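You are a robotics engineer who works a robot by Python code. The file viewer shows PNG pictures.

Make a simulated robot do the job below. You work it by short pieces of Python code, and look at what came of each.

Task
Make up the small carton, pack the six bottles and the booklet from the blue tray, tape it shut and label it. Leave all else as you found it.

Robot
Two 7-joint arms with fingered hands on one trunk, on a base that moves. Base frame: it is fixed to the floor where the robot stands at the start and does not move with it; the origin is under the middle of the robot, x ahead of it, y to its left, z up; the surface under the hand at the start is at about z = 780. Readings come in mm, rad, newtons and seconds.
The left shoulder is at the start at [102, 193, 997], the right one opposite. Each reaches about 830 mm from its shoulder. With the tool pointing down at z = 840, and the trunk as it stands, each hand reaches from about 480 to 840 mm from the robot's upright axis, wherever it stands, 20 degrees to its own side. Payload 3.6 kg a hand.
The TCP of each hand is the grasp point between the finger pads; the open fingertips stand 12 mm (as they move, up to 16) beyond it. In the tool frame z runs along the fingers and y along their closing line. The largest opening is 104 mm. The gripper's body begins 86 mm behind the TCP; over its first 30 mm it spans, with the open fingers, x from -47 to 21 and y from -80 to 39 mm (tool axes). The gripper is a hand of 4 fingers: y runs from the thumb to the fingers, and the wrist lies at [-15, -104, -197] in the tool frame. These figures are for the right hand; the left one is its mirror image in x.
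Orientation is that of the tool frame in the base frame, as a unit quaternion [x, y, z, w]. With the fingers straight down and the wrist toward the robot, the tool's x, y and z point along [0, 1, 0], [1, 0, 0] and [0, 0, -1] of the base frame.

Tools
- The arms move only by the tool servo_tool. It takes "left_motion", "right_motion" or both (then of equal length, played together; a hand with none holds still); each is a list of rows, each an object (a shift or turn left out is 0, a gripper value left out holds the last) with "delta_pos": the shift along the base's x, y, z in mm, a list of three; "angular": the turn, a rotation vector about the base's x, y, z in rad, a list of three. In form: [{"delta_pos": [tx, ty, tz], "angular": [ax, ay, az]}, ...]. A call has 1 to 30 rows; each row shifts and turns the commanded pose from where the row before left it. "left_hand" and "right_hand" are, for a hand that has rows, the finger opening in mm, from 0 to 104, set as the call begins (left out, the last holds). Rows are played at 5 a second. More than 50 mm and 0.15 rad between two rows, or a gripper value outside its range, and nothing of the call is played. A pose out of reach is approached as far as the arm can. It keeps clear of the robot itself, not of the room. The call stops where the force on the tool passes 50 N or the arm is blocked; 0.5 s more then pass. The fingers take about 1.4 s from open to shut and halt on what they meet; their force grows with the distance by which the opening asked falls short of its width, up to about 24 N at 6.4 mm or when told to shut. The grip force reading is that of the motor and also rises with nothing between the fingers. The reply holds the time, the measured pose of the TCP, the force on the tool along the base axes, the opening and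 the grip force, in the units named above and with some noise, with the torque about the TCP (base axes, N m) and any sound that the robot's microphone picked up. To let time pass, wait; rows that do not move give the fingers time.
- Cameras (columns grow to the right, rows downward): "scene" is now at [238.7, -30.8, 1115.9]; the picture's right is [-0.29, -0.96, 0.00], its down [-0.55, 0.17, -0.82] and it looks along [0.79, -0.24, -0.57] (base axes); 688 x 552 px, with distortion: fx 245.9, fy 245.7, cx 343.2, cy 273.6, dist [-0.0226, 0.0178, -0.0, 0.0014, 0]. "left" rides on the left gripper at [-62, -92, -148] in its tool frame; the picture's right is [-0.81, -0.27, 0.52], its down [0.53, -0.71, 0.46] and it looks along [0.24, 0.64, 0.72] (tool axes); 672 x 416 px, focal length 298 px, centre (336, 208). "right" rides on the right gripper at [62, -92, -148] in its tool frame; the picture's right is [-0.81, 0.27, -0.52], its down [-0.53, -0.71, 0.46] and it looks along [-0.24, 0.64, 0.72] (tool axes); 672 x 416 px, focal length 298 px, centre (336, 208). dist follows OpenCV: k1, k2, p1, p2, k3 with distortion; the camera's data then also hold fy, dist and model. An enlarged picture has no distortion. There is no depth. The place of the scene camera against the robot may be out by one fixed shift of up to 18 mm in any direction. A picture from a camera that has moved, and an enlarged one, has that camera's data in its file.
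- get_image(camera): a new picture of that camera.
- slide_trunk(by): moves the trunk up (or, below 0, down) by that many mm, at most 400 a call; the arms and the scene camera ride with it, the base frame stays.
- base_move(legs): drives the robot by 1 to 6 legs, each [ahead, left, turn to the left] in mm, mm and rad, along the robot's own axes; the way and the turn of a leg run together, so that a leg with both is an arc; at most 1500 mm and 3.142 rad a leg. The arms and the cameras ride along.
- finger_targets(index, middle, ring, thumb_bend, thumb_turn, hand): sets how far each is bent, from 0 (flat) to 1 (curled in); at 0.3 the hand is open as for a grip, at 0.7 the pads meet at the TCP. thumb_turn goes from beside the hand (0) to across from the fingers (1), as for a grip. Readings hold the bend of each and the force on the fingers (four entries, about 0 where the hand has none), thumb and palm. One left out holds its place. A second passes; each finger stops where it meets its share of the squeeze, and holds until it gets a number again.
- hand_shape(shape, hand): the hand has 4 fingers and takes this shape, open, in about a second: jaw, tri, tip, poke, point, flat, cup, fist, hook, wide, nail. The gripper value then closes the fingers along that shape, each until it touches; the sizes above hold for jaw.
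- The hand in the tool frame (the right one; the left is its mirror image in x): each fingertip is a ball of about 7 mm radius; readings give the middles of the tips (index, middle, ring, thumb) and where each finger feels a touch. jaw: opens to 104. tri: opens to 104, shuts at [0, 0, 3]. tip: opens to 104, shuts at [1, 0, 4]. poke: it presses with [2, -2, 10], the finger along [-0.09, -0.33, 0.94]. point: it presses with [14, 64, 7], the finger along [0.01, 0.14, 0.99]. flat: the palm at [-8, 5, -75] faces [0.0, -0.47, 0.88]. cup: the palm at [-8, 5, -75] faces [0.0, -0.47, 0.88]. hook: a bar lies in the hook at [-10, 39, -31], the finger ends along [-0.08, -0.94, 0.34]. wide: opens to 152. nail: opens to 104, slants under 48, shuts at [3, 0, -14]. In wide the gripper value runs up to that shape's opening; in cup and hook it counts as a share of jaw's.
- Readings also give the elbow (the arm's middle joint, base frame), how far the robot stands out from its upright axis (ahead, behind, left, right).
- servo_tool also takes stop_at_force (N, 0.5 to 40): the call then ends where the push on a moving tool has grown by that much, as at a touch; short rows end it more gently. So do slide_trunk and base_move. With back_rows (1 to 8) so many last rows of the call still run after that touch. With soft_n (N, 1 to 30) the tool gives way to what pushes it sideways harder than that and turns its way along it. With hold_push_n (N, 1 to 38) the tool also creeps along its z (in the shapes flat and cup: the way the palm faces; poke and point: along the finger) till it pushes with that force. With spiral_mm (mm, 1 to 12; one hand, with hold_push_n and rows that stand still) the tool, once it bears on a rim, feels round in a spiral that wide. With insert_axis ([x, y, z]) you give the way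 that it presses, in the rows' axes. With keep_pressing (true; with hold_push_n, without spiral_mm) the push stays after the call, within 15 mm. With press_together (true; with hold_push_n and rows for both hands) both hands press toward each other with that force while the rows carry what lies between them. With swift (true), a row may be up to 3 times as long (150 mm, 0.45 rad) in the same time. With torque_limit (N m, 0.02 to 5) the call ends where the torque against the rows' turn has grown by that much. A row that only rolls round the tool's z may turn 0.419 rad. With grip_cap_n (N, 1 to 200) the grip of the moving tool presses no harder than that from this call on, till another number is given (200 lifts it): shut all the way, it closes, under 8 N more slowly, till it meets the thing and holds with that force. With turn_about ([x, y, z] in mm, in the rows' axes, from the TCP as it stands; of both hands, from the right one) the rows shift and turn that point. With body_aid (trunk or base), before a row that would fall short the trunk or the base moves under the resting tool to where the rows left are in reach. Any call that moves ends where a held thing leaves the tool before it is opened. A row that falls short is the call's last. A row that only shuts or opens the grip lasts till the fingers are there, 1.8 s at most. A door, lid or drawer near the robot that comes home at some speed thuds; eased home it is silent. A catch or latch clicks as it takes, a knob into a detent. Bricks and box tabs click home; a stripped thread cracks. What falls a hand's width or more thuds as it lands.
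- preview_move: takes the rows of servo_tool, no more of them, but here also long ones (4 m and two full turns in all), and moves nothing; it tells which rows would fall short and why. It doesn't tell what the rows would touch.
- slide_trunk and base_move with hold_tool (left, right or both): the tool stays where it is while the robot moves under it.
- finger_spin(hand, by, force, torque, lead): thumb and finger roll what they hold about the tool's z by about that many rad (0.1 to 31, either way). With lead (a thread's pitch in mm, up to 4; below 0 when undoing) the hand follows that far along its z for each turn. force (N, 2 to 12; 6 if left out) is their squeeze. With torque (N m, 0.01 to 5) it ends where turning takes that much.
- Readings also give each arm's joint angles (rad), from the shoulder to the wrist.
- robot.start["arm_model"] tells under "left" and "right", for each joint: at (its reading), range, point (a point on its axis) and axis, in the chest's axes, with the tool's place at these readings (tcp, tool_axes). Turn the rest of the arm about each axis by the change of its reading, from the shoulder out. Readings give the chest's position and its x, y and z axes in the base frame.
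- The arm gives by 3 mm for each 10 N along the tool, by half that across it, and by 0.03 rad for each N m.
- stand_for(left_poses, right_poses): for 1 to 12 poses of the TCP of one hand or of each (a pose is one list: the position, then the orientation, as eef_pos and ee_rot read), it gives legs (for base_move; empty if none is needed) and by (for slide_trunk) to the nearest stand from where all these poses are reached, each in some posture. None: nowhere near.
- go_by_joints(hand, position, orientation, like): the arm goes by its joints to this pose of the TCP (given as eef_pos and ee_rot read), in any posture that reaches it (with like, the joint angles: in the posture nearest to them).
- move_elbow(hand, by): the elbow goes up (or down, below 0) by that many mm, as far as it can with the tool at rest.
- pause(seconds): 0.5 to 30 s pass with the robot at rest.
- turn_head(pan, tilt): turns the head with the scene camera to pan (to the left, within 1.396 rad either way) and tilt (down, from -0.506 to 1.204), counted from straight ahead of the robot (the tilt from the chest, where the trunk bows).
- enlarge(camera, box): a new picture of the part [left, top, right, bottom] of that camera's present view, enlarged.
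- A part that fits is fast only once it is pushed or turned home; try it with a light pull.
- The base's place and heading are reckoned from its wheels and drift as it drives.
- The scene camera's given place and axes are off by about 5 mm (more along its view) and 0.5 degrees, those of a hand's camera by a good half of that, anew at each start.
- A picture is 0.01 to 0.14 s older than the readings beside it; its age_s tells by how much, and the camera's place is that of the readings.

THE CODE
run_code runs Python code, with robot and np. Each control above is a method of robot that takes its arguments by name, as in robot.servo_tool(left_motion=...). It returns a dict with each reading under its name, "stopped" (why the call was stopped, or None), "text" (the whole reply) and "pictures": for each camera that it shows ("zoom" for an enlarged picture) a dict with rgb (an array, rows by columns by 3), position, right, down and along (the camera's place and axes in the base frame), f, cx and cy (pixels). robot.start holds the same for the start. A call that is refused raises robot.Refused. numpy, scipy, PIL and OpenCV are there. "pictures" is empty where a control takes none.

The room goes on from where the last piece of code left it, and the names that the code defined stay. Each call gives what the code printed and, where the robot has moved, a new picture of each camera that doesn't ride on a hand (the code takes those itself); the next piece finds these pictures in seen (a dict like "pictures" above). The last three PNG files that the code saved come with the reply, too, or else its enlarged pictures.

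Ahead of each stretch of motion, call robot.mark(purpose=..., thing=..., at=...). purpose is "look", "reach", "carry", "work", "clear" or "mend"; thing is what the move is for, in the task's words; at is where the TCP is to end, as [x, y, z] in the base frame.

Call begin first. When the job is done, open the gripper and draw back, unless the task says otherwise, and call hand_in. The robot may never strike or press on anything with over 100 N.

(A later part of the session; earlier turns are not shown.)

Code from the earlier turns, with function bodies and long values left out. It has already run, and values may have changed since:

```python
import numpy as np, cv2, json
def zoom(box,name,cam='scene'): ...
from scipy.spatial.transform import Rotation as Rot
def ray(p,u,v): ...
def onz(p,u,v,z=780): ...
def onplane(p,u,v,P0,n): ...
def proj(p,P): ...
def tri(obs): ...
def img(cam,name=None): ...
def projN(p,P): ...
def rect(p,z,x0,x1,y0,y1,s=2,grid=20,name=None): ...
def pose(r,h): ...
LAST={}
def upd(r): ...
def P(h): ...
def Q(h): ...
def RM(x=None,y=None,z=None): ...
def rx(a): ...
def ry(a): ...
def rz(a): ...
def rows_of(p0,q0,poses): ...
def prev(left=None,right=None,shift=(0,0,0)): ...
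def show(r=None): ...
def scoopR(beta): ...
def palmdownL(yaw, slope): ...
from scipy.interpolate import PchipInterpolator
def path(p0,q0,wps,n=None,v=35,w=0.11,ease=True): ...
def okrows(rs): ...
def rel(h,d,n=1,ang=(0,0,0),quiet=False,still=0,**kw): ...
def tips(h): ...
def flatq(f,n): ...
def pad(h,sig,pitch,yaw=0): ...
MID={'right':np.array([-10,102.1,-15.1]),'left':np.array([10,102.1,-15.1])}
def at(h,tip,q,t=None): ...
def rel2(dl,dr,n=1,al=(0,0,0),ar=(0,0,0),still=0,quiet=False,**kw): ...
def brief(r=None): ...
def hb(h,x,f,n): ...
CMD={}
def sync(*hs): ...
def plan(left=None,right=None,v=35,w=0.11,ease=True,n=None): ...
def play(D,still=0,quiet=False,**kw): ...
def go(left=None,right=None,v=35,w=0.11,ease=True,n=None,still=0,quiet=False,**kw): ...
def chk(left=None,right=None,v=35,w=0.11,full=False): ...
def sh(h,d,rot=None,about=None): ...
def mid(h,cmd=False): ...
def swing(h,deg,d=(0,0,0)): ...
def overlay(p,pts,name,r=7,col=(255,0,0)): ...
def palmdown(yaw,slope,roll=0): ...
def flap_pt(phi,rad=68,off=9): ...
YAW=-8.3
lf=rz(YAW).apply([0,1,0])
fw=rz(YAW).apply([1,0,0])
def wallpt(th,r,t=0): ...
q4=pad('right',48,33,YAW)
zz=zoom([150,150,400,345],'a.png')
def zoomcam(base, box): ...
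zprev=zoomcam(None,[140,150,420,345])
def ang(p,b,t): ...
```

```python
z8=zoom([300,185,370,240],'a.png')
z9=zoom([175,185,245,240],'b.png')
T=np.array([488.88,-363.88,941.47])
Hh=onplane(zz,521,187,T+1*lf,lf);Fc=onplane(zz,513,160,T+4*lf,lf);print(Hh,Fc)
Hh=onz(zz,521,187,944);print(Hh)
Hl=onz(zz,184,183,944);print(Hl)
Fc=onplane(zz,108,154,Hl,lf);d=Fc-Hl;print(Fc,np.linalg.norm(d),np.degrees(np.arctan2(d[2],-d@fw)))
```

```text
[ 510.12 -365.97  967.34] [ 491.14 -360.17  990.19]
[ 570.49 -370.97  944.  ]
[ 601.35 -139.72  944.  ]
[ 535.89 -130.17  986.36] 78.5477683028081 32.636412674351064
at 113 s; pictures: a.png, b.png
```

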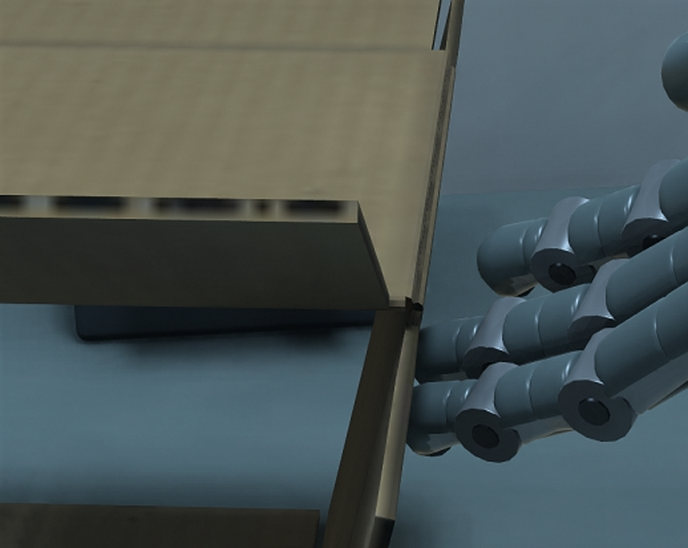

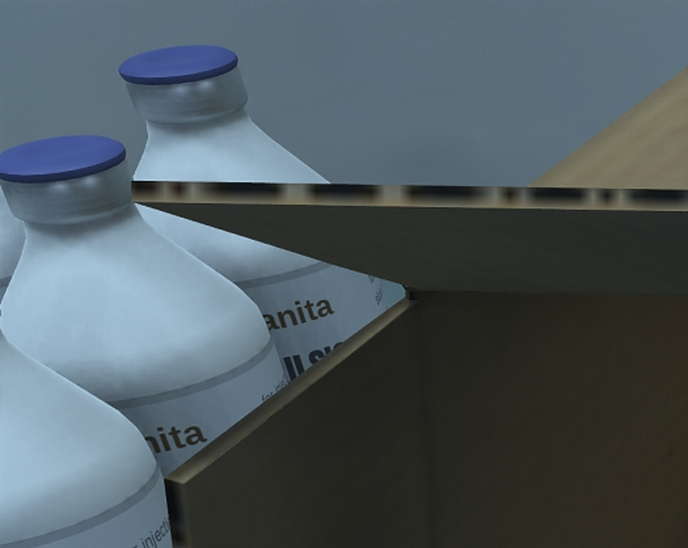

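```python
AM=robot.start['arm_model']
def chest(r=None):
    r=r or LAST
    return np.array(r['chest position'],float),np.array(r['chest axes'],float).T
def fk(h,q,full=False):
    m=AM[h];R=np.eye(3);t=np.zeros(3);pts=[];axs=[]
    for i in range(7):
        a=np.array(m['axis'][i]);a=a/np.linalg.norm(a);p=np.array(m['point'][i])
        pts.append(R@p+t);axs.append(R@a)
        Ri=Rot.from_rotvec(a*(q[i]-m['at'][i])).as_matrix()
        t=t+R@(p-Ri@p);R=R@Ri
    T=R@np.array(m['tcp'])+t;A=R@np.array(m['tool_axes']).T
    return (T,A,np.array(pts),np.array(axs)) if full else (T,A)
for h in('left','right'):
    c,A=chest();T,B,pts,_=fk(h,LAST[h+'_joint angles'],True)
    print(c+A@T,P(h),np.degrees((Rot.from_matrix(A@B)*Q(h).inv()).magnitude()),c+A@pts[3],LAST[h+'_elbow'])
print(LAST['chest position'],LAST['chest axes'],LAST['trunk travel left (down, up)'])
def ik(h,p,q,q0,ch=None,it=60,center=0.0):
    c,A=ch or chest();T=A.T@(np.array(p)-c);B=A.T@q.as_matrix();x=np.array(q0,float)
    rg=np.array(AM[h]['range']);mid_=rg.mean(1);half=(rg[:,1]-rg[:,0])/2
    for k in range(it):
        t,b,pts,axs=fk(h,x,True)
        e=np.r_[(T-t)/300,Rot.from_matrix(B@b.T).as_rotvec()]
        J=np.vstack([np.cross(axs,t-pts).T/300,axs.T])
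        Ji=J.T@np.linalg.inv(J@J.T+1e-4*np.eye(6))
        u=(x-mid_)/half
        dx=Ji@e+center*(np.eye(7)-Ji@J)@(-u**5/half)*(k<it-6)
        s=np.abs(dx).max()
        x=np.clip(x+dx*min(1,0.4/max(s,1e-9)),rg[:,0],rg[:,1])
        if center==0 and np.linalg.norm(e)<1e-4: break
    t,b,pts,_=fk(h,x,True)
    err=np.linalg.norm(T-t)+300*Rot.from_matrix(B@b.T).magnitude()
    return x,err,c+A@pts[3],float(np.min(half-np.abs(x-mid_)))
def iks(h,p,q,ch=None,n=12,seed=0):
    rg=np.array(AM[h]['range']);rs=np.random.RandomState(seed);out=[]
    for i in range(n):
        x,e,el,mg=ik(h,p,q,rg[:,0]+(rg[:,1]-rg[:,0])*(0.15+0.7*rs.rand(7)),ch,center=1.0)
        if e<2 and all(np.abs(x-o[0]).max()>0.4 for o in out): out.append((x,el,mg))
    return sorted(out,key=lambda o:-o[2])
def side(h,phi,yaw=0,toe=0,tilt=0):
    s=1 if h=='right' else -1
    R=rz(yaw)*ry(-phi)*rz(s*toe)*rx(s*tilt)
    return flatq(R.apply([1,0,0]),R.apply([0,s,0]))
for h,y in(('left',-130),('right',-385)):
    for phi,pt in((-12,[700,y,862]),(-55,[600,y-40,960]),(-102,[500,y-60,920])):
        p,q=at(h,pt,side(h,phi))
        print(h,phi,[(o[0].round(1).tolist(),o[1].round().tolist(),round(o[2],2)) for o in iks(h,p,q,n=8)][:3])
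```

```text
[ 477.79 -241.99  747.76] [ 475.9 -241.8  749. ] 0.14469169204040178 [205.68  89.52 931.54] [206.1, 87.6, 931.3]
[ 570.14 -379.77 1019.23] [ 570.1 -380.2 1019.5] 0.2675132109174693 [ 211.86 -739.18 1016.16] [210.7, -739.4, 1016.8]
[-23.4, -324.2, 1005.9] [[0.7857, -0.0005, -0.6186], [0.0006, 1.0, 0.0], [0.6186, -0.0003, 0.7857]] [-224.0, 312.0]
left -12 [([1.4, 0.6, -0.5, 1.6, 0.8, -0.6, 1.7], [186.0, 30.0, 807.0], 0.88), ([2.4, 0.9, -2.0, 1.6, -0.4, -0.3, -2.5], [215.0, 88.0, 1014.0], 0.52), ([1.4, 0.6, -0.5, 1.6, -2.4, 0.6, -1.4], [186.0, 32.0, 810.0], 0.51)]
left -55 [([2.3, 0.7, -1.1, 1.5, -1.6, 1.4, -0.9], [248.0, 46.0, 1033.0], 0.63), ([2.3, 0.7, -1.0, 1.5, 1.5, -1.4, 2.2], [253.0, 40.0, 1020.0], 0.58), ([-0.4, 2.4, 1.4, 1.5, 1.9, -1.0, 2.2], [214.0, 54.0, 1114.0], 0.15)]
left -102 [([2.6, 0.3, -1.6, 0.6, -0.9, 1.9, -1.0], [283.0, -73.0, 1095.0], 0.12), ([2.5, 0.3, -1.4, 0.6, 2.0, -1.9, 2.1], [287.0, -74.0, 1085.0], 0.07)]
right -12 [([1.4, 0.2, -0.5, 1.6, 0.4, -0.8, 1.8], [214.0, -573.0, 780.0], 0.63), ([2.4, 0.5, -2.1, 1.6, -0.2, -0.6, -2.6], [272.0, -654.0, 1026.0], 0.41), ([1.4, 0.3, -0.5, 1.6, -2.8, 0.8, -1.2], [217.0, -583.0, 786.0], 0.08)]
right -55 [([2.4, 0.6, -1.1, 1.5, -1.7, 1.4, -0.8], [265.0, -664.0, 1039.0], 0.61), ([2.3, 0.5, -1.0, 1.5, 1.4, -1.4, 2.3], [271.0, -656.0, 1022.0], 0.57), ([-0.4, 2.5, 1.4, 1.5, 1.8, -1.0, 2.3], [233.0, -674.0, 1118.0], 0.04)]
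right -102 [([2.6, 0.3, -1.6, 0.6, -0.9, 1.9, -1.0], [285.0, -566.0, 1095.0], 0.13), ([2.5, 0.2, -1.4, 0.6, 2.0, -1.9, 2.1], [288.0, -566.0, 1085.0], 0.08)]
at 113 s; pictures: none, as the robot has not moved
```

```python
qn=[1.6,0.5,-0.7,1.7,0.6,-0.9,1.8]
pT,qT=at('right',[600,-470,930],side('right',-22,YAW))
x,e,el,mg=ik('right',pT,qT,qn,center=1.0);print(x,e,el,mg)
q0=np.array(LAST['right_joint angles']);print(q0)
c,A=chest()
for s in np.linspace(0,1,9):
    T,B,pts,_=fk('right',q0+(x-q0)*s,True)
    print(round(s,2),'tip',c+A@(T+B@MID['right']),'wrist',c+A@pts[5],'elbow',c+A@pts[3])
```

```text
[ 1.44  0.37 -0.36  2.09  0.43 -1.41  2.09] 3.3390099633516175e-13 [ 216.77 -620.62  801.17] 0.4262911747284499
[-0.81  2.26  1.6   1.68  1.87 -0.4   2.47]
0.0 tip [ 606.55 -383.26  917.04] wrist [ 431.98 -553.65 1046.24] elbow [ 211.86 -739.18 1016.16]
0.12 tip [ 614.   -561.95  932.95] wrist [ 396.96 -646.34 1081.2 ] elbow [ 145.08 -784.94 1047.74]
0.25 tip [ 577.12 -726.14  938.9 ] wrist [ 345.27 -729.72 1088.69] elbow [  73.27 -815.92 1040.06]
0.38 tip [ 519.93 -839.05  910.02] wrist [ 295.44 -787.25 1062.1 ] elbow [  16.92 -829.21  995.48]
0.5 tip [ 481.4  -879.83  850.81] wrist [ 269.25 -805.81 1011.19] elbow [  -7.08 -823.02  926.82]
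0.62 tip [ 486.47 -846.58  793.28] wrist [ 277.85 -779.08  960.98] elbow [   9.42 -797.    854.21]
0.75 tip [ 530.19 -752.64  776.35] wrist [ 312.21 -709.43  940.12] elbow [  62.95 -752.46  799.42]
0.88 tip [ 581.53 -619.45  823.3 ] wrist [ 344.76 -607.72  964.75] elbow [ 139.13 -692.26  779.42]
1.0 tip [ 599.99 -469.99  929.99] wrist [ 342.54 -491.03 1027.37] elbow [ 216.77 -620.62  801.17]
at 113 s; pictures: none, as the robot has not moved
```

```python
robot.mark(purpose='clear',thing='small carton',at=[400,-130,900])
qL_=Q('left')
wl=[sh('left',[0,0,22]),at('left',[490,-235,835],rz(10)*qL_),at('left',[455,-130,880],side('left',-18,YAW-12,0,35))]
wr=[at('right',[560,-450,950],q4),at('right',[500,-500,990],q4)]
chk(left=wl,right=wr)
go(left=wl,right=wr,v=25,quiet=True)
print([CMD[h][0]-P(h) for h in('left','right')]);sync()
pT,qT=at('right',[510,-480,1000],side('right',-25,YAW))
x,e,el,mg=ik('right',pT,qT,qn,center=1.0);print(x,e,el,mg,pT,P('right'))
zz=zoom([150,150,400,345],'a.png')
```

```text
25 rows: every row is in reach
[array([-1.95, -1.21, -2.59]), array([ 0.24, -0.58, -0.36])]
[ 1.79  0.72 -0.56  2.33  0.78 -1.58  2.54] 3.3535265627546004e-13 [ 222.54 -710.89  913.37] 0.18100399934090605 [ 448.19 -403.44 1045.81] [ 462.9 -496.  1092.4]
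at 120 s; pictures: scene, a.png
```

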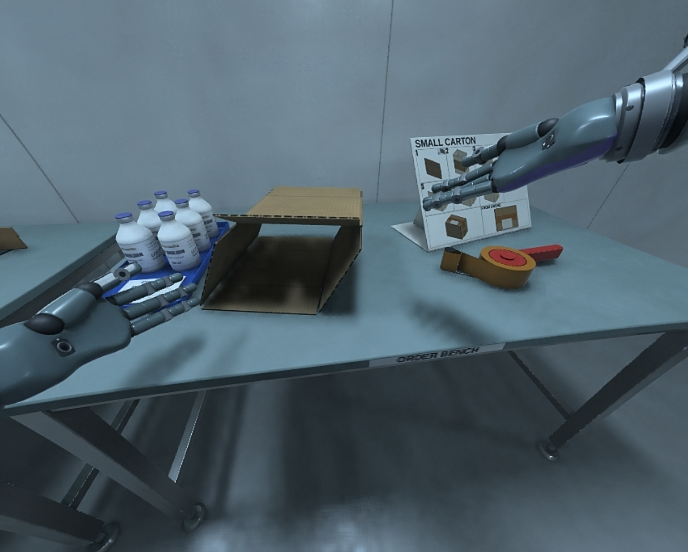

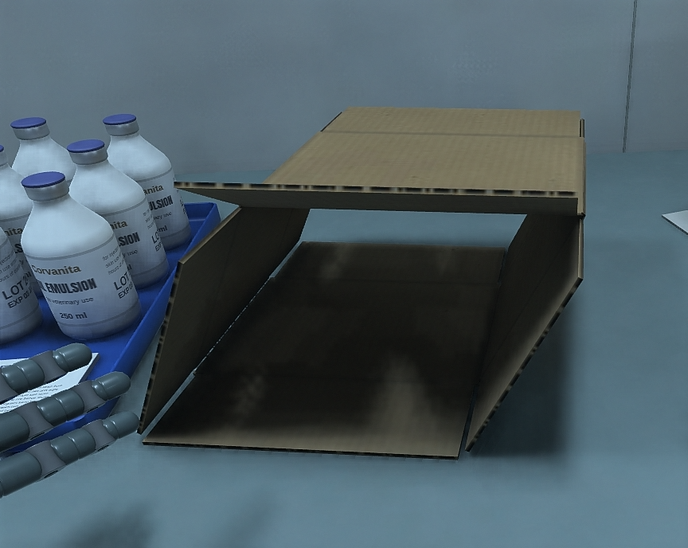

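```python
print(ang(zz,(469,450),(582,279)),ang(zz,(141,431),(178,263)))
robot.mark(purpose='reach',thing='small carton',at=list(pT))
r=upd(robot.go_by_joints(hand='right',position=[float(a) for a in pT],orientation=[float(a) for a in qT.as_quat()],like=[float(a) for a in x]))
show(r);sync()
zz2=zoom([150,150,400,345],'a.png')
```

```text
(array([ 488.3 , -325.15,  783.  ]), array([ 477.54, -398.91,  923.11]), np.float64(158.70064513311743), np.float64(61.98635462353871)) (array([532.83, -84.99, 783.  ]), array([ 522.65, -154.79,  923.11]), np.float64(156.86206294365314), np.float64(63.27563073262818))
t 125.3 stopped None
left [378.2, -151.2, 953.3] [-0.18, -0.549, 0.647, -0.498] F [0.2, 0.3, -1.0] T [0.01, 0.03, -0.03] gap 95.9 ff [0.0, 0.0, 0.0, 0.0, 0.0, 0.0]
   q [0.586, 0.66, 0.328, 2.391, 1.391, -0.829, 1.904] elb [0.9, 67.5, 752.2]
right [448.4, -402.0, 1047.3] [0.741, 0.223, 0.492, -0.398] F [0.3, -0.1, 0.8] T [-0.02, -0.02, 0.01] gap 95.9 ff [0.1, 0.1, 0.0, 0.0, 0.1, 0.0]
   q [1.859, 0.782, -0.644, 2.334, 0.813, -1.531, 2.595] elb [217.1, -725.4, 930.6]
at 125 s; pictures: scene, a.png
```

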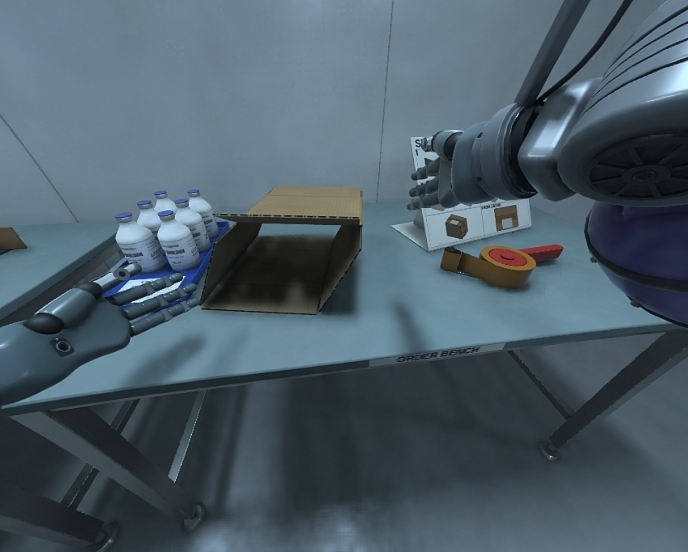

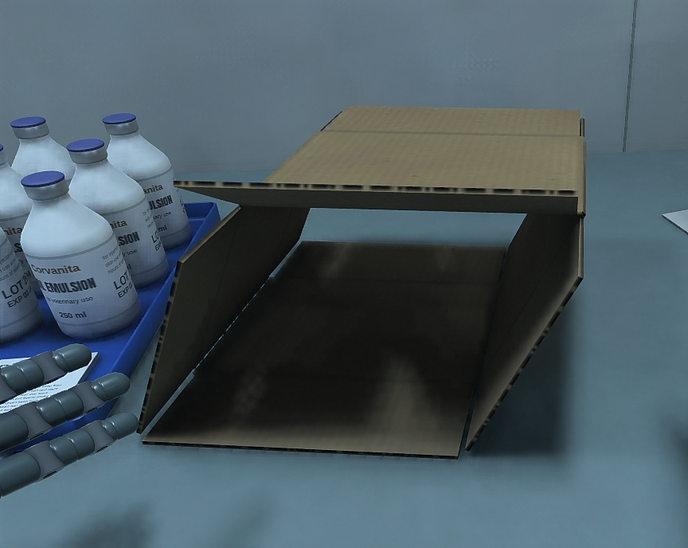

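```python
from scipy.optimize import least_squares
# lying tube model: origin = bottom right crease at the near major hinge; a along tube, l left
def lying(x):
    ox,oy,yaw,th,L,W,H,F=x
    a=rz(yaw).apply([1,0,0]);l=rz(yaw).apply([0,1,0]);O=np.array([ox,oy,783.]);t=np.radians(th)
    u=-np.cos(t)*l+np.array([0,0,np.sin(t)])
    return dict(bnr=O-F*a+3*l-[0,0,1],bnl=O-F*a+(L-3)*l-[0,0,1],bfl=O+(H+F)*a+(L-3)*l,bfr=O+(H+F)*a+3*l,
      tnr=O+W*u+[0,0,2],tfr=O+W*u+H*a+[0,0,3],tfl=O+W*u+H*a+L*l+[0,0,3],tffl=O+W*u+(H+F)*a+(L-3)*l+[0,0,3],tffr=O+W*u+(H+F)*a+3*l+[0,0,3],
      rwt=O+(W-3)*u-(F-3)*a-1.5*l,lwt=O+(W-3)*u-(F-3)*a+(L+1.5)*l,rwb=O+3*u-(F-3)*a-1.5*l,lwb=O+3*u-(F-3)*a+(L+1.5)*l)
obs=dict(bnr=(458,457),bnl=(143,442),bfl=(304,241),bfr=(507,247),tnr=(583,214),tfr=(583,137),tfl=(322,131),tffl=(344,108),tffr=(580,111),rwt=(582,279),lwt=(178,263),rwb=(469,449),lwb=(141,431))
f=lambda x:np.concatenate([proj(zz2,lying(x)[k])-v for k,v in obs.items()])
s=least_squares(f,[570,-337,-9,62,235,165,165,82]);print(s.x,np.abs(s.fun).max());CL=s.x
overlay(zz2,list(lying(s.x).values()),'a.png',r=2)
```

```text
[ 562.1  -335.31   -9.73   62.54  237.98  164.56  169.9    80.3 ] 4.200812949388023
at 125 s; pictures: a.png
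```

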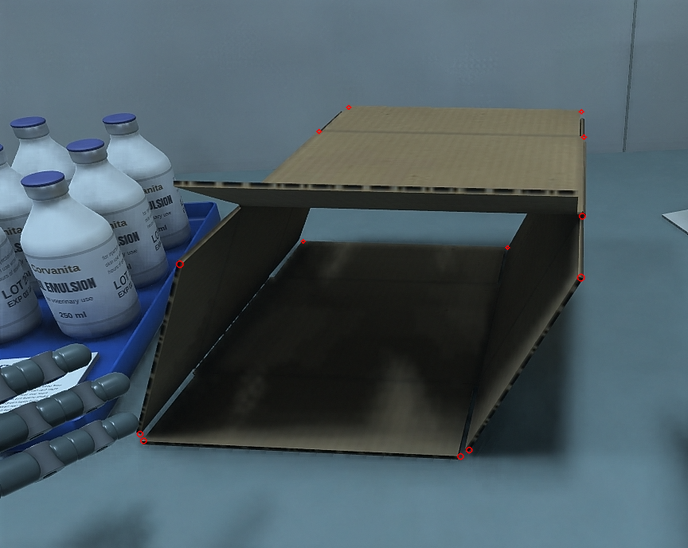

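```python
YAW=-9.7;fw=rz(YAW).apply([1,0,0]);lf=rz(YAW).apply([0,1,0]);UP=np.array([0,0,1.])
O=np.array([562.1,-335.3,0])
cp=lambda a,l,z:O+a*fw+l*lf+z*UP
qsl=side('left',-22,YAW,2);qsr=side('right',-22,YAW,2)
wl=[at('left',cp(-90,275,850),side('left',-22,YAW-4,0,10)),at('left',cp(20,259,825),qsl),at('left',cp(112,255,818),qsl)]
wr=[at('right',cp(-40,-120,950),qsr),at('right',cp(60,-105,895),qsr),at('right',cp(112,-98,885),qsr)]
for h,w in(('left',wl),('right',wr)):
    p,q=w[-1];print(h,[ (p+q.apply(t)).round().tolist() for t in LAST[h+'_fingertips']],p+q.apply([15 if h=='left' else -15,-104,-197]))
chk(left=wl,right=wr,v=28)
robot.mark(purpose='reach',thing='small carton',at=list(wr[-1][0]))
go(left=wl,right=wr,v=28);show()
zz=zoom([150,150,430,345],'a.png')
```

```text
left [[714.0, -102.0, 843.0], [716.0, -102.0, 818.0], [699.0, -99.0, 801.0], [682.0, -94.0, 887.0]] [481.37   5.8  914.31]
right [[654.0, -451.0, 910.0], [655.0, -452.0, 885.0], [639.0, -444.0, 869.0], [623.0, -448.0, 954.0]] [ 398.99 -475.12  981.38]
13 rows: every row is in reach
t 128.4 None
left [627.2, -156.1, 857.8] F [0.7, -0.5, 0.1] ff [0.0, 0.1, 0.0, 0.0, 0.0, 0.0] bend [0.0, 0.0, 0.0, 0.72, 0.0]
   tips [[711.9, -105.9, 839.8], [713.7, -105.7, 815.0], [696.8, -102.7, 798.3], [680.1, -97.2, 884.2]]
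right [590.6, -376.9, 926.8] F [-0.5, 0.8, 1.4] ff [0.0, 0.0, 0.0, 0.0, 0.1, 0.0] bend [0.01, 0.0, 0.01, 0.7, 0.0]
   tips [[653.9, -452.7, 909.1], [654.2, -453.2, 884.1], [638.2, -445.2, 867.4], [622.9, -450.3, 953.1]]
t 128.4 stopped None
left [627.2, -156.1, 857.8] [0.355, 0.675, -0.477, 0.437] F [0.7, -0.5, 0.1] T [0.06, 0.01, 0.01] gap 95.9 ff [0.0, 0.1, 0.0, 0.0, 0.0, 0.0]
   q [1.447, 0.532, -0.297, 1.309, 1.311, -0.911, 1.1] elb [203.0, 18.9, 820.3]
right [590.6, -376.9, 926.8] [0.725, 0.235, 0.509, -0.399] F [-0.5, 0.8, 1.4] T [0.02, -0.02, -0.01] gap 95.9 ff [0.0, 0.0, 0.0, 0.0, 0.1, 0.0]
   q [1.679, 0.632, -0.871, 1.845, 0.463, -0.988, 2.466] elb [227.9, -683.4, 869.6]
at 128 s; pictures: scene, a.png
```

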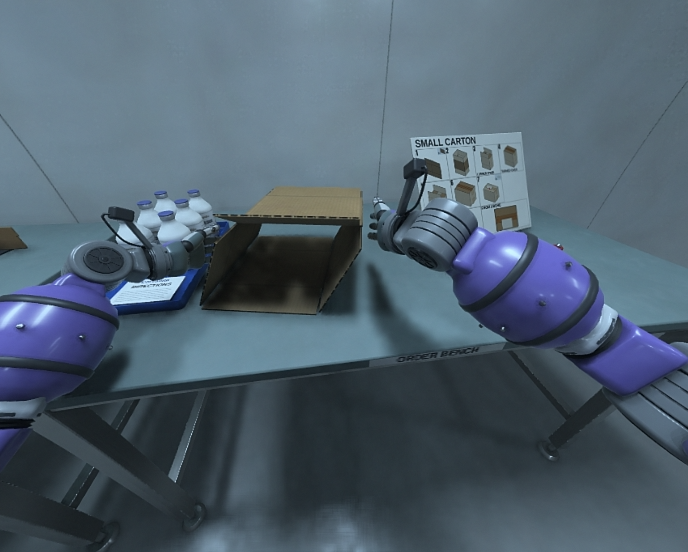

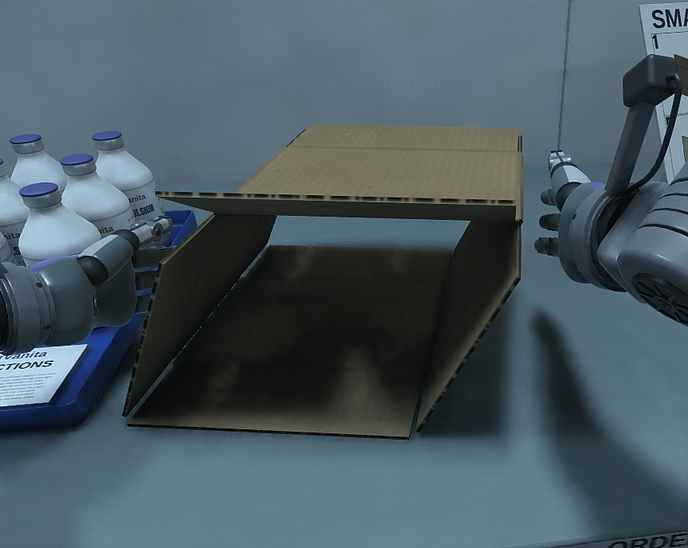

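```python
sync()
loc=lambda X:np.array([(X-O)@fw,(X-O)@lf,X[2]])
print(loc(mid('left')),loc(mid('right')))
robot.mark(purpose='work',thing='small carton',at=[605,-290,935])
go(left=[at('left',cp(112,244,816),qsl),at('left',cp(112,243,816),qsl)],right=[at('right',cp(112,-84,884),qsr),at('right',cp(112,-45,893),qsr),at('right',cp(112,-16,896),qsr)],v=10,still=1)
print(loc(mid('left')),loc(mid('right')))
zz=zoom([150,150,430,345],'a.png')
```

```text
[110.6  251.1  815.29] [111.81 -99.69 883.6 ]
t 131.0 None
left [628.0, -159.9, 860.1] F [0.1, 1.7, -0.1] ff [0.0, 1.0, 1.6, 0.0, 0.1, 0.0] bend [0.0, 0.0, 0.0, 0.72, 0.0]
   tips [[712.3, -108.9, 842.3], [714.9, -107.5, 818.5], [698.0, -102.8, 801.6], [680.4, -100.7, 886.7]]
right [605.3, -294.2, 937.4] F [0.4, -2.2, -0.2] ff [1.2, 0.1, 0.3, 0.1, 0.1, 0.0] bend [0.0, 0.0, 0.01, 0.7, 0.0]
   tips [[668.4, -370.3, 920.4], [668.7, -371.1, 895.4], [652.7, -363.2, 878.7], [637.4, -367.4, 964.4]]
[111.42 248.31 817.72] [112.29 -16.29 894.94]
at 131 s; pictures: scene, a.png
```

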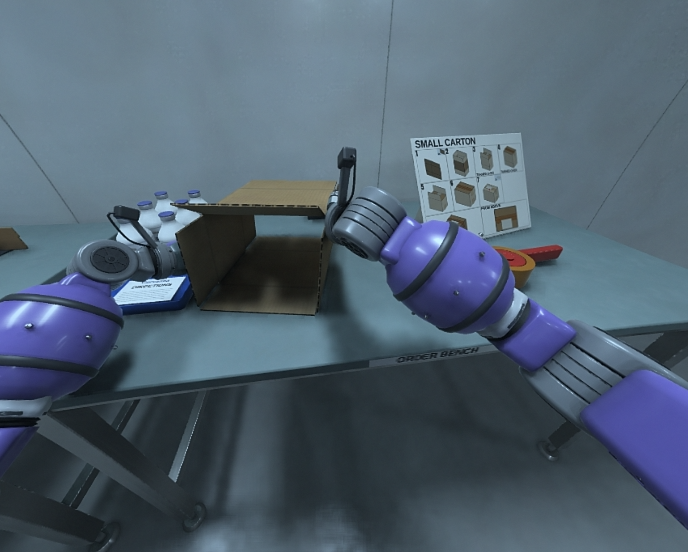

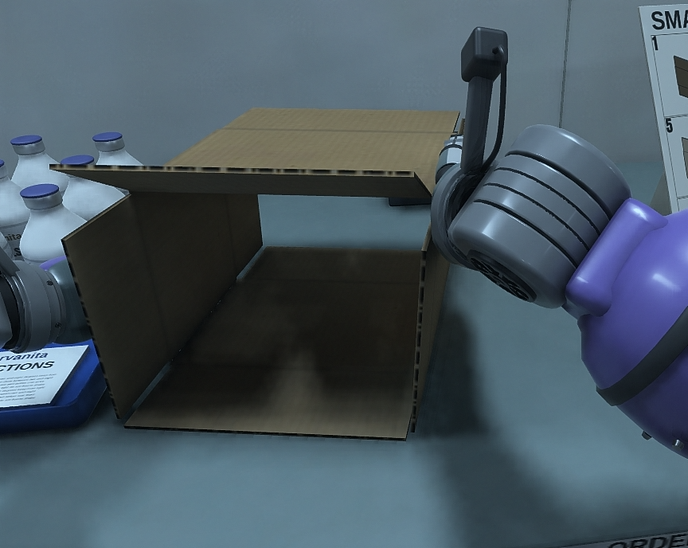

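```python
go(right=[at('right',cp(112,-11,882),qsr),at('right',cp(112,-7,868),qsr),at('right',cp(112,3,866),qsr)],left=[sh('left',-3*lf)],v=8,still=2)
print(loc(mid('left')),loc(mid('right')))
zz=zoom([150,150,430,345],'a.png')
```

```text
t 133.1 None
left [628.3, -159.8, 860.2] F [0.3, 7.7, -0.2] ff [0.8, 0.8, 0.9, 0.0, 5.7, 0.0] bend [0.0, 0.0, 0.01, 0.7, 0.0]
   tips [[712.3, -106.9, 842.8], [713.6, -107.8, 818.1], [696.8, -106.5, 801.3], [681.3, -99.1, 886.9]]
right [609.9, -278.8, 908.6] F [-1.4, -6.8, 1.5] ff [5.5, 1.0, 1.1, 0.0, 0.5, 0.0] bend [0.0, 0.0, 0.0, 0.32, 0.0]
   tips [[672.1, -354.5, 892.5], [673.8, -357.1, 867.6], [655.9, -354.6, 850.7], [639.6, -352.0, 935.5]]
[111.34 248.59 817.38] [113.43  -1.91 867.12]
at 133 s; pictures: scene, a.png
```

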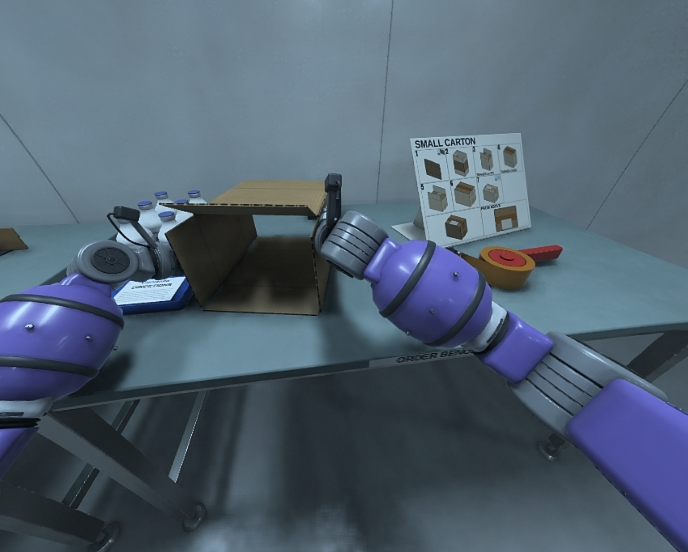

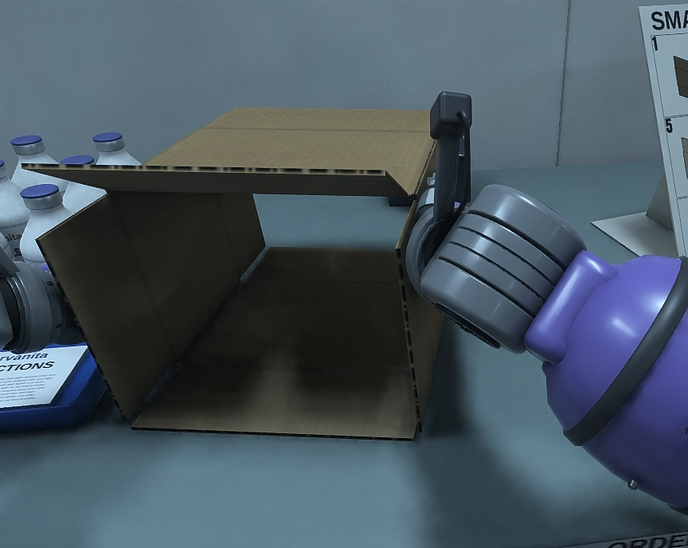

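```python
c0=cp(84,118,865)
G0={h:CMD[h] for h in('left','right')}
def carry(c,pitch,yaw):
    R=rz(yaw)*ry(pitch)*rz(-YAW)
    return {h:(np.array(c,float)+R.apply(G0[h][0]-c0),R*G0[h][1]) for h in G0}
def dense(keys,n):
    keys=np.array(keys,float);s=np.arange(len(keys));f=PchipInterpolator(s,keys)
    wt=np.ones(n);wt[0]=wt[-1]=0.5;ts=np.cumsum(wt)/wt.sum()*s[-1]
    return [f(t) for t in ts]
def carryD(keys,n):
    ds=[carry(k[:3],k[3],k[4]) for k in dense(keys,n)]
    return {h:[d[h] for d in ds] for h in('left','right')}
def chkD(D):
    r=robot.preview_move(**{h+'_motion':rows_of(*CMD[h],d[:30]) for h,d in D.items()})
    print(all(okrows(rows_of(*CMD[h],d)) for h,d in D.items()),' | '.join(l for l in r['text'].split('\n') if 'fingertips' not in l))
D=carryD([[*c0,0,YAW],[c0[0]-15,c0[1]-10,895,2,YAW],[570,-290,930,14,-4]],12)
chkD(D)
robot.mark(purpose='carry',thing='small carton',at=list(D['right'][-1][0]))
play(D,still=1)
```

```text
True every row is in reach
t 136.2 None
left [526.4, -221.3, 935.1] F [-0.8, 10.9, -1.8] ff [2.1, 1.7, 0.2, 0.0, 6.4, 0.1] bend [0.0, 0.0, 0.0, 0.7, 0.0]
   tips [[596.8, -160.5, 898.8], [592.2, -160.6, 875.0], [572.2, -158.5, 863.1], [577.5, -156.7, 949.8]]
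right [533.0, -343.3, 981.8] F [0.3, -10.2, -0.1] ff [1.3, 2.6, 4.0, 0.1, 2.6, 0.1] bend [0.01, 0.0, 0.0, 0.72, 0.0]
   tips [[594.9, -412.5, 948.7], [591.7, -413.4, 922.8], [571.0, -412.8, 911.3], [574.9, -414.0, 998.1]]
at 136 s; pictures: scene
```

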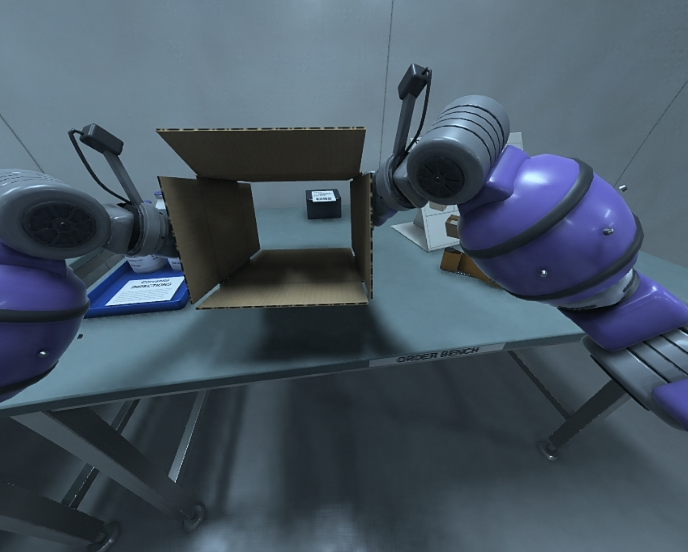

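```python
p_before={h:P(h) for h in('left','right')}
robot.mark(purpose='carry',thing='small carton',at=list(P('right')+[0,0,160]))
r=upd(robot.slide_trunk(by=160));show(r);print(r['chest position'],r['chest axes'],r['trunk travel left (down, up)'],r['robot x, y, heading'])
print([P(h)-p_before[h] for h in('left','right')])
```

```text
t 138.7 stopped None
left [528.6, -221.5, 1095.4] [0.259, 0.751, -0.48, 0.373] F [0.8, 9.4, -1.9] T [0.18, 0.04, 0.47] gap 0.2 ff [1.6, 4.8, 0.0, 0.0, 3.2, 0.0]
   q [1.36, 0.443, -0.248, 1.791, 0.89, -1.435, 1.824] elb [195.5, -3.3, 981.3]
right [530.7, -343.0, 1142.3] [0.769, 0.213, 0.403, -0.448] F [0.3, -8.8, 0.1] T [-0.5, -0.01, -0.39] gap 96.0 ff [0.9, 2.7, 4.7, 0.0, 1.0, 0.0]
   q [1.504, 0.199, -0.368, 1.813, 0.559, -1.599, 2.056] elb [232.7, -568.7, 1000.3]
[-53.3, -324.3, 1158.4] [[0.87, -0.0005, -0.4931], [0.0006, 1.0, 0.0], [0.4931, -0.0003, 0.87]] [-384.0, 152.0] [-113.0, -321.9, -0.001]
[array([  2.2,  -0.2, 160.3]), array([ -2.3,   0.3, 160.5])]
at 139 s; pictures: scene
```

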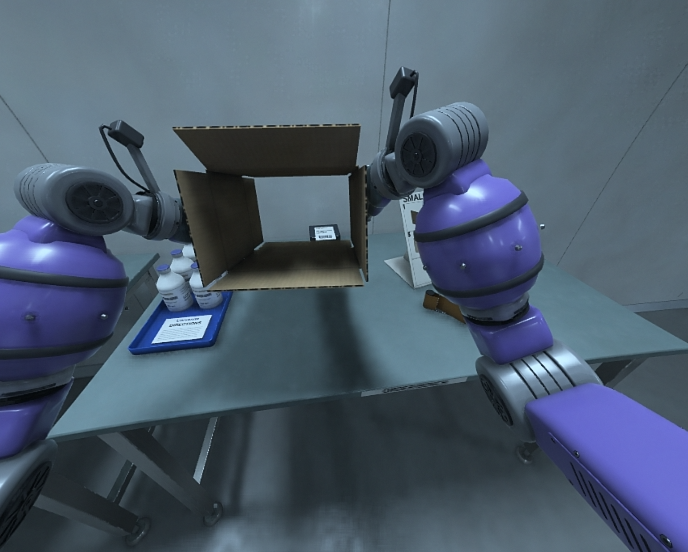

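```python
for h in CMD: CMD[h]=(CMD[h][0]+[0,0,160.4],CMD[h][1])
for xf,pf in((520,90),(490,90),(470,90)):
    D=carryD([[570,-290,1090.4,14,-4],[(570+xf)/2,-312,1030,52,-1],[xf,-322,968,pf,0]],16)
    chkD(D)
    for h in D:
        x=np.array(LAST[h+'_joint angles'])
        for p,q in D[h]: x,e,el,mg=ik(h,p,q,x,center=0.3,it=15)
        print(h,x,round(e,1),el,mg)
```

```text
True right hand would fall short: row 13, 14, 15, 16 (row 13: the arm is stretched; short by 9.0 mm and 0.07 rad; no clear posture reaches the last pose from here; it does with the base 100.0 mm ahead and 0.0 to the left; with body_aid the robot looks for a place from which the rows are in reach)
left [ 2.12  0.17 -1.36  0.36  1.95 -1.91  1.98] 4.2 [ 276.25 -107.75 1165.28] 0.10043800998511787
right [ 2.09  0.18 -1.14  0.43  1.73 -1.93  2.05] 64.5 [ 275.58 -547.5  1162.27] 0.07626487701628526
True right hand would fall short: row 15, 16 (row 15: the arm is stretched; short by 11.0 mm and 0.087 rad; no clear posture reaches the last pose from here; it does with the base 100.0 mm ahead and 0.0 to the left; it does with the tool turned by [0.227, -0.157, -0.454] rad about the base axes; with body_aid the robot looks for a place from which the rows are in reach)
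left [ 2.11  0.38 -1.44  0.81  2.09 -1.79  2.19] 0.0 [ 264.26  -41.82 1159.23] 0.22188425522399013
right [ 2.16 -0.   -1.26  0.03  1.79 -1.96  1.83] 26.4 [ 274.54 -489.08 1180.05] 2.220446049250313e-16
True right hand would fall short: row 16 (row 16: the arm is stretched; short by 4.0 mm and 0.035 rad; the last pose is in reach with the trunk moved by -50.0 mm; with body_aid the robot looks for a place from which the rows are in reach)
left [ 2.11  0.48 -1.45  1.    2.12 -1.73  2.27] 0.0 [ 254.88  -14.88 1157.79] 0.27641438156498954
right [ 2.13  0.08 -1.34  0.21  1.9  -1.93  1.92] 2.6 [ 276.64 -512.73 1169.68] 0.07951087887902442
at 139 s; pictures: scene
```

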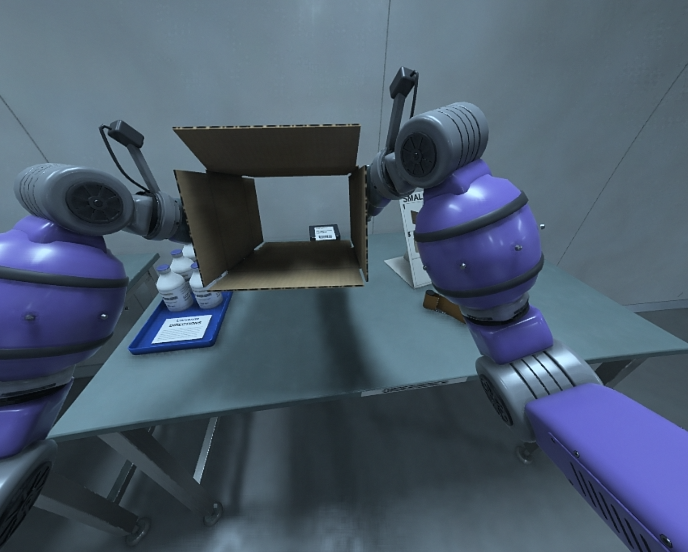

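```python
D=carryD([[570,-290,1090.4,14,-4],[490,-312,1045,52,-1],[425,-322,985,90,0]],18)
chkD(D)
robot.mark(purpose='carry',thing='small carton',at=list(D['right'][-1][0]+[110,0,-38]))
play(D,still=1);show()
```

```text
True every row is in reach
t 143.1 None
left [419.1, -256.7, 1033.3] F [-0.9, 10.7, -0.5] ff [3.5, 1.7, 0.4, 0.0, 5.0, 0.1] bend [0.0, 0.0, 0.0, 0.7, 0.0]
   tips [[401.1, -190.4, 959.0], [376.6, -191.5, 958.4], [359.7, -190.6, 975.5], [439.7, -188.6, 992.7]]
right [471.7, -376.5, 1031.7] F [1.3, -11.2, -1.2] ff [0.3, 3.2, 4.8, 0.0, 2.3, 0.0] bend [0.0, 0.0, 0.0, 0.71, 0.0]
   tips [[455.3, -442.3, 958.0], [430.7, -442.2, 956.0], [414.7, -442.5, 974.4], [498.7, -444.2, 990.5]]
t 143.1 stopped None
left [419.1, -256.7, 1033.3] [-0.103, 0.837, -0.513, -0.162] F [-0.9, 10.7, -0.5] T [0.39, 0.05, -0.01] gap 0.2 ff [3.5, 1.7, 0.4, 0.0, 5.0, 0.1]
   q [1.951, 0.579, -1.124, 1.297, 1.962, -1.836, 2.506] elb [240.0, 16.7, 1120.7]
right [471.7, -376.5, 1031.7] [0.837, -0.097, -0.164, -0.512] F [1.3, -11.2, -1.2] T [-0.44, -0.08, 0.44] gap 0.0 ff [0.3, 3.2, 4.8, 0.0, 2.3, 0.0]
   q [2.002, 0.375, -1.108, 0.911, 1.845, -1.911, 2.316] elb [263.6, -605.1, 1136.9]
at 143 s; pictures: scene
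```

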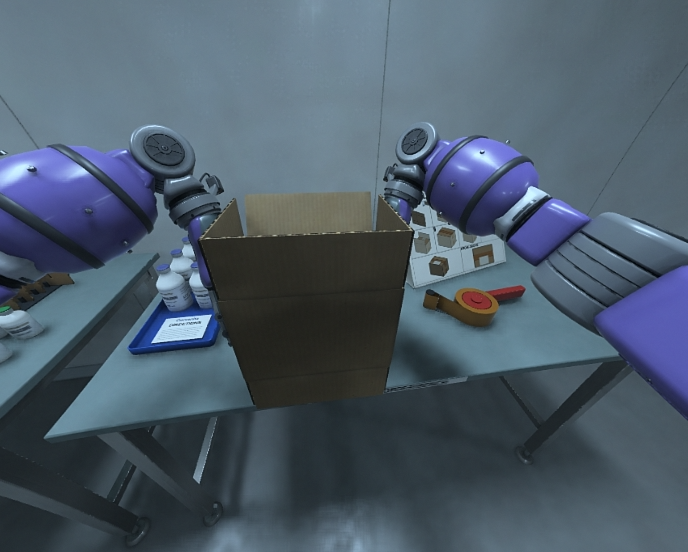

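```python
zz=zoom([170,180,460,420],'a.png')
```

```text
at 144 s; pictures: a.png
```

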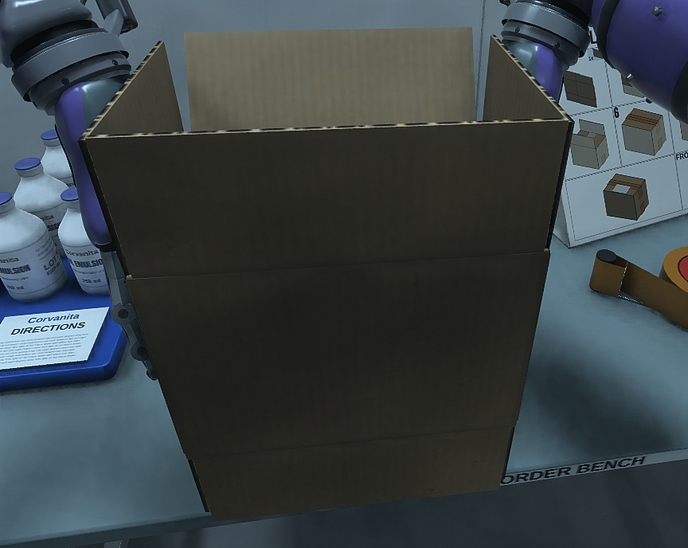

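```python
def standing(x,dim=(238,166,168,81)):
    cx,cy,cz,yaw,pitch,roll,sk=x[:7];L,W,H,F=dim
    R=rz(yaw)*ry(pitch)*rx(roll);c=np.array([cx,cy,cz]);u=rz(sk).apply([1,0,0])
    g=lambda a,b,z:c+R.apply(a*u+np.array([0,b,z]))
    return dict(ntl=g(-W/2,L/2-5,H/2+F),ntr=g(-W/2,-L/2+5,H/2+F),nhl=g(-W/2,L/2,H/2),nhr=g(-W/2,-L/2,H/2),nll=g(-W/2,L/2,-H/2),nlr=g(-W/2,-L/2,-H/2),
       nbl=g(-W/2,L/2-5,-H/2-F),nbr=g(-W/2,-L/2+5,-H/2-F),wfl=g(W/2-5,L/2-1.5,H/2+F-3),wfr=g(W/2-5,-L/2+1.5,H/2+F-3),wnl=g(-W/2+5,L/2-1.5,H/2+F-3),wnr=g(-W/2+5,-L/2+1.5,H/2+F-3))
obs=dict(ntl=(86,139),ntr=(569,120),nhl=(127,278),nhr=(550,250),nll=(186,456),nlr=(516,425),nbl=(212,520),nbr=(500,489),wfl=(162,41),wfr=(493,36))
f=lambda x:np.concatenate([proj(zz,standing(x,(238,x[7],x[8],x[9]))[k])-v for k,v in obs.items()])
s=least_squares(f,[425,-322,985,0,0,0,0,166,168,81]);print(s.x,np.abs(s.fun).max())
f=lambda x:np.concatenate([proj(zz,standing(x)[k])-v for k,v in obs.items()])
s=least_squares(f,[425,-322,985,0,0,0,0]);print(s.x,np.abs(s.fun).max());print(standing(s.x))
```

```text
[ 419.77 -319.99  990.36    1.26    0.82    1.11    0.64  164.19  162.     82.89] 2.901627529131133
[ 421.44 -319.9   989.15    1.28    0.49    1.13    0.61] 3.5103036821716387
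{'ntl': array([ 337.43, -211.91, 1157.04]), 'ntr': array([ 342.5 , -439.81, 1152.56]), 'nhl': array([ 336.59, -205.33, 1076.16]), 'nhr': array([ 341.88, -443.23, 1071.48]), 'nll': array([ 335.09, -202.06,  908.2 ]), 'nlr': array([ 340.38, -439.95,  903.51]), 'nbl': array([ 334.47, -205.48,  827.12]), 'nbr': array([ 339.54, -433.38,  822.63]), 'wfl': array([ 498.23, -203.03, 1152.77]), 'wfr': array([ 503.45, -437.92, 1148.15]), 'wnl': array([ 342.32, -208.18, 1154.07]), 'wnr': array([ 347.54, -443.08, 1149.45])}
at 144 s; pictures: none, as the robot has not moved
```

```python
b0=np.array(LAST['robot x, y, heading']);pb={h:P(h) for h in CMD}
def basemove(legs,**kw):
    pb={h:(P(h),Q(h)) for h in CMD};b0=np.array(LAST['robot x, y, heading'])
    r=upd(robot.base_move(legs=legs,**kw));b1=np.array(r['robot x, y, heading'])
    if 'hold_tool' not in kw:
        R=Rot.from_rotvec([0,0,b1[2]-b0[2]])
        for h in CMD: CMD[h]=(np.r_[b1[:2],0]+R.apply(CMD[h][0]-np.r_[b0[:2],0]),R*CMD[h][1])
    print('base',b1,r['stopped']);return r
basemove([[110,0,0]])
go(left=[sh('left',[0,0,-38])],right=[sh('right',[0,0,-34])],v=14,quiet=True)
go(left=[sh('left',[0,0,-14])],right=[sh('right',[0,0,-14])],n=7,ease=False,stop_at_force=2.5,still=1)
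zz=zoom([170,180,460,440],'a.png')
```

```text
base [   1.2 -324.7   -0. ] None
  >> stopped in row 4 (left hand): the force on the tool changed by as much as was asked; the commanded pose now lies on the row's line, as far along as the tool got
t 151.0 stopped in row 4 (left hand): the force on the tool changed by as much as was asked; the commanded pose now lies on the row's line, as far along as the tool got
left [531.3, -255.9, 991.5] F [-0.8, 4.5, -0.4] ff [1.2, 1.2, 0.8, 0.0, 1.4, 0.1] bend [0.0, 0.0, 0.01, 0.71, 0.0]
   tips [[513.1, -190.7, 918.6], [488.2, -190.5, 916.8], [472.9, -190.8, 933.7], [550.3, -186.5, 951.3]]
right [580.4, -379.8, 991.7] F [1.1, -5.6, -1.1] ff [1.3, 0.9, 2.5, 0.0, 0.0, 0.0] bend [0.0, 0.02, 0.04, 0.7, 0.0]
   tips [[565.5, -443.4, 919.9], [539.4, -443.4, 918.5], [523.2, -442.7, 935.9], [607.4, -447.7, 951.1]]
at 151 s; pictures: scene, a.png
```

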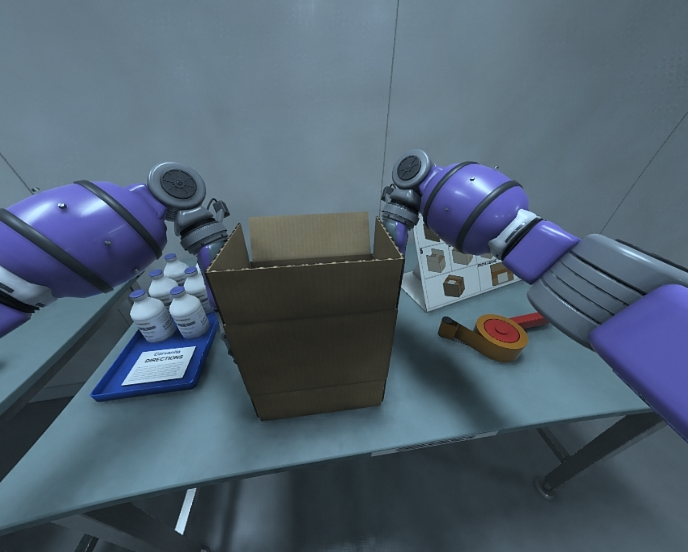

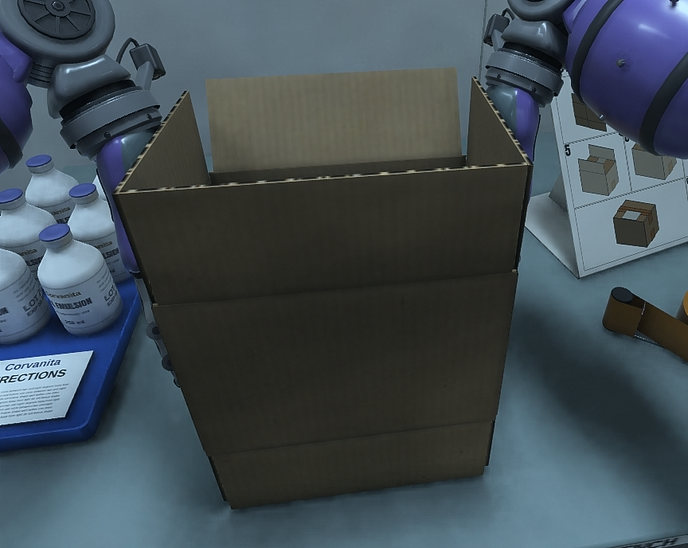

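```python
def fitstand(p,obs,x0,dim=(238,166,168,81)):
    f=lambda x:np.concatenate([proj(p,standing(x,dim)[k])-v for k,v in obs.items()])
    s=least_squares(f,x0);print('fit',s.x,np.abs(s.fun).max());return s.x
obs=dict(ntl=(117,194),ntr=(528,163),nhl=(153,304),nhr=(517,270),nll=(207,456),nlr=(496,420),nbl=(233,509),nbr=(483,473),wfl=(187,91),wfr=(474,77))
xs=fitstand(zz,obs,[530,-322,948,0,0,0,0]);m=standing(xs);print(m['nbl'],m['nbr'],onz(zz,233,509),onz(zz,483,473))
```

```text
fit [ 532.69 -320.32  949.81    1.86    1.68   -0.08   -1.74] 2.8184774838447595
[ 441.2  -206.95  787.14] [ 448.59 -434.83  787.48] [ 443.83 -205.44  780.  ] [ 452.53 -436.31  780.  ]
at 151 s; pictures: none, as the robot has not moved
```

```python
CMD['left']=(P('left')+[0,-3,0],Q('left'));CMD['right']=(P('right')+[0,3,0],Q('right'))
go(left=[sh('left',[0,0,-7])],right=[sh('right',[0,0,-7])],n=3,ease=False,still=3)
```

```text
t 152.9 None
left [530.4, -257.3, 984.3] F [0.1, 3.6, 1.2] ff [0.8, 1.3, 0.0, 0.0, 1.3, 0.0] bend [0.0, 0.0, 0.0, 0.71, 0.0]
   tips [[512.0, -192.2, 911.4], [486.9, -191.6, 909.9], [469.9, -191.1, 927.5], [549.0, -187.6, 943.9]]
right [580.1, -379.7, 985.7] F [1.3, -2.8, -0.1] ff [0.0, 0.5, 1.0, 0.0, 1.2, 0.0] bend [0.0, 0.0, 0.01, 0.32, 0.0]
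   tips [[563.5, -449.2, 912.6], [539.6, -446.3, 910.6], [523.4, -446.2, 928.6], [607.1, -447.0, 944.3]]
at 153 s; pictures: scene
```

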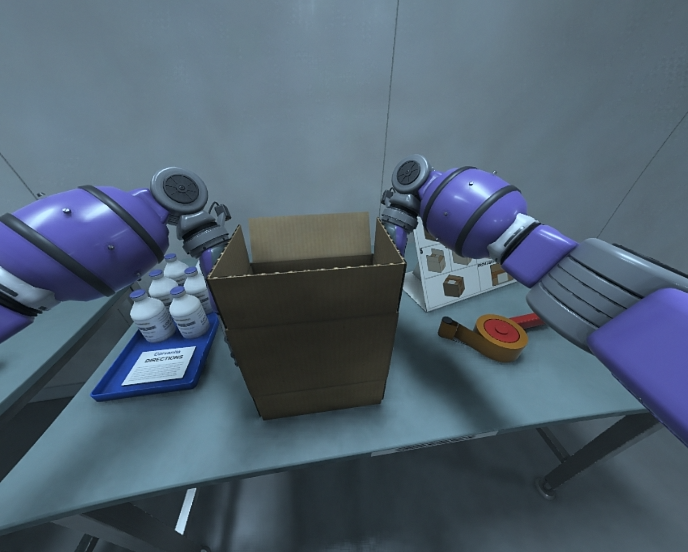

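```python
robot.mark(purpose='reach',thing='short bottom flaps of the carton',at=[520,-400,1175])
yc=-320.0
wl=[sh('left',[0,16,2]),at('left',[540,yc+146,940],side('left',-80,0,4))]
wr=[sh('right',[0,-16,2]),at('right',[540,yc-146,940],side('right',-80,0,4))]
go(left=wl,right=wr,v=20,quiet=True)
r=upd(robot.slide_trunk(by=150));sync();show(r);print(r['chest position'],r['chest axes'],r['trunk travel left (down, up)']);print(tips('left'),tips('right'))
zz=zoom([190,230,450,470],'a.png')
```

```text
t 157.2 stopped None
left [536.1, -236.3, 1177.3] [0.049, 0.832, -0.548, 0.073] F [0.1, -0.8, 0.0] T [0.01, -0.01, 0.02] gap 0.0 ff [0.0, 0.0, 0.0, 0.1, 0.0, 0.0]
   q [1.318, 0.628, -0.798, 1.459, 1.482, -1.59, 2.211] elb [261.5, 32.9, 1228.5]
right [536.2, -406.9, 1178.2] [0.833, 0.046, 0.068, -0.547] F [0.1, 0.5, 0.4] T [-0.01, 0.0, 0.02] gap 0.0 ff [0.1, 0.0, 0.0, 0.0, 0.0, 0.0]
   q [1.318, 0.595, -0.784, 1.449, 1.463, -1.611, 2.227] elb [261.8, -675.6, 1225.9]
[-11.8, -324.7, 1312.3] [[0.9906, -0.0018, -0.1369], [0.0018, 1.0, 0.0], [0.1369, -0.0002, 0.9906]] [-532.0, 4.0]
[[ 561.45 -177.01 1101.56]
 [ 540.58 -181.96 1087.5 ]
 [ 517.37 -175.41 1092.4 ]
 [ 582.3  -170.94 1152.82]] [[ 560.79 -470.87 1102.33]
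 [ 540.28 -466.03 1087.17]
 [ 517.98 -468.25 1093.93]
 [ 582.21 -471.88 1152.86]]
at 157 s; pictures: scene, a.png
```

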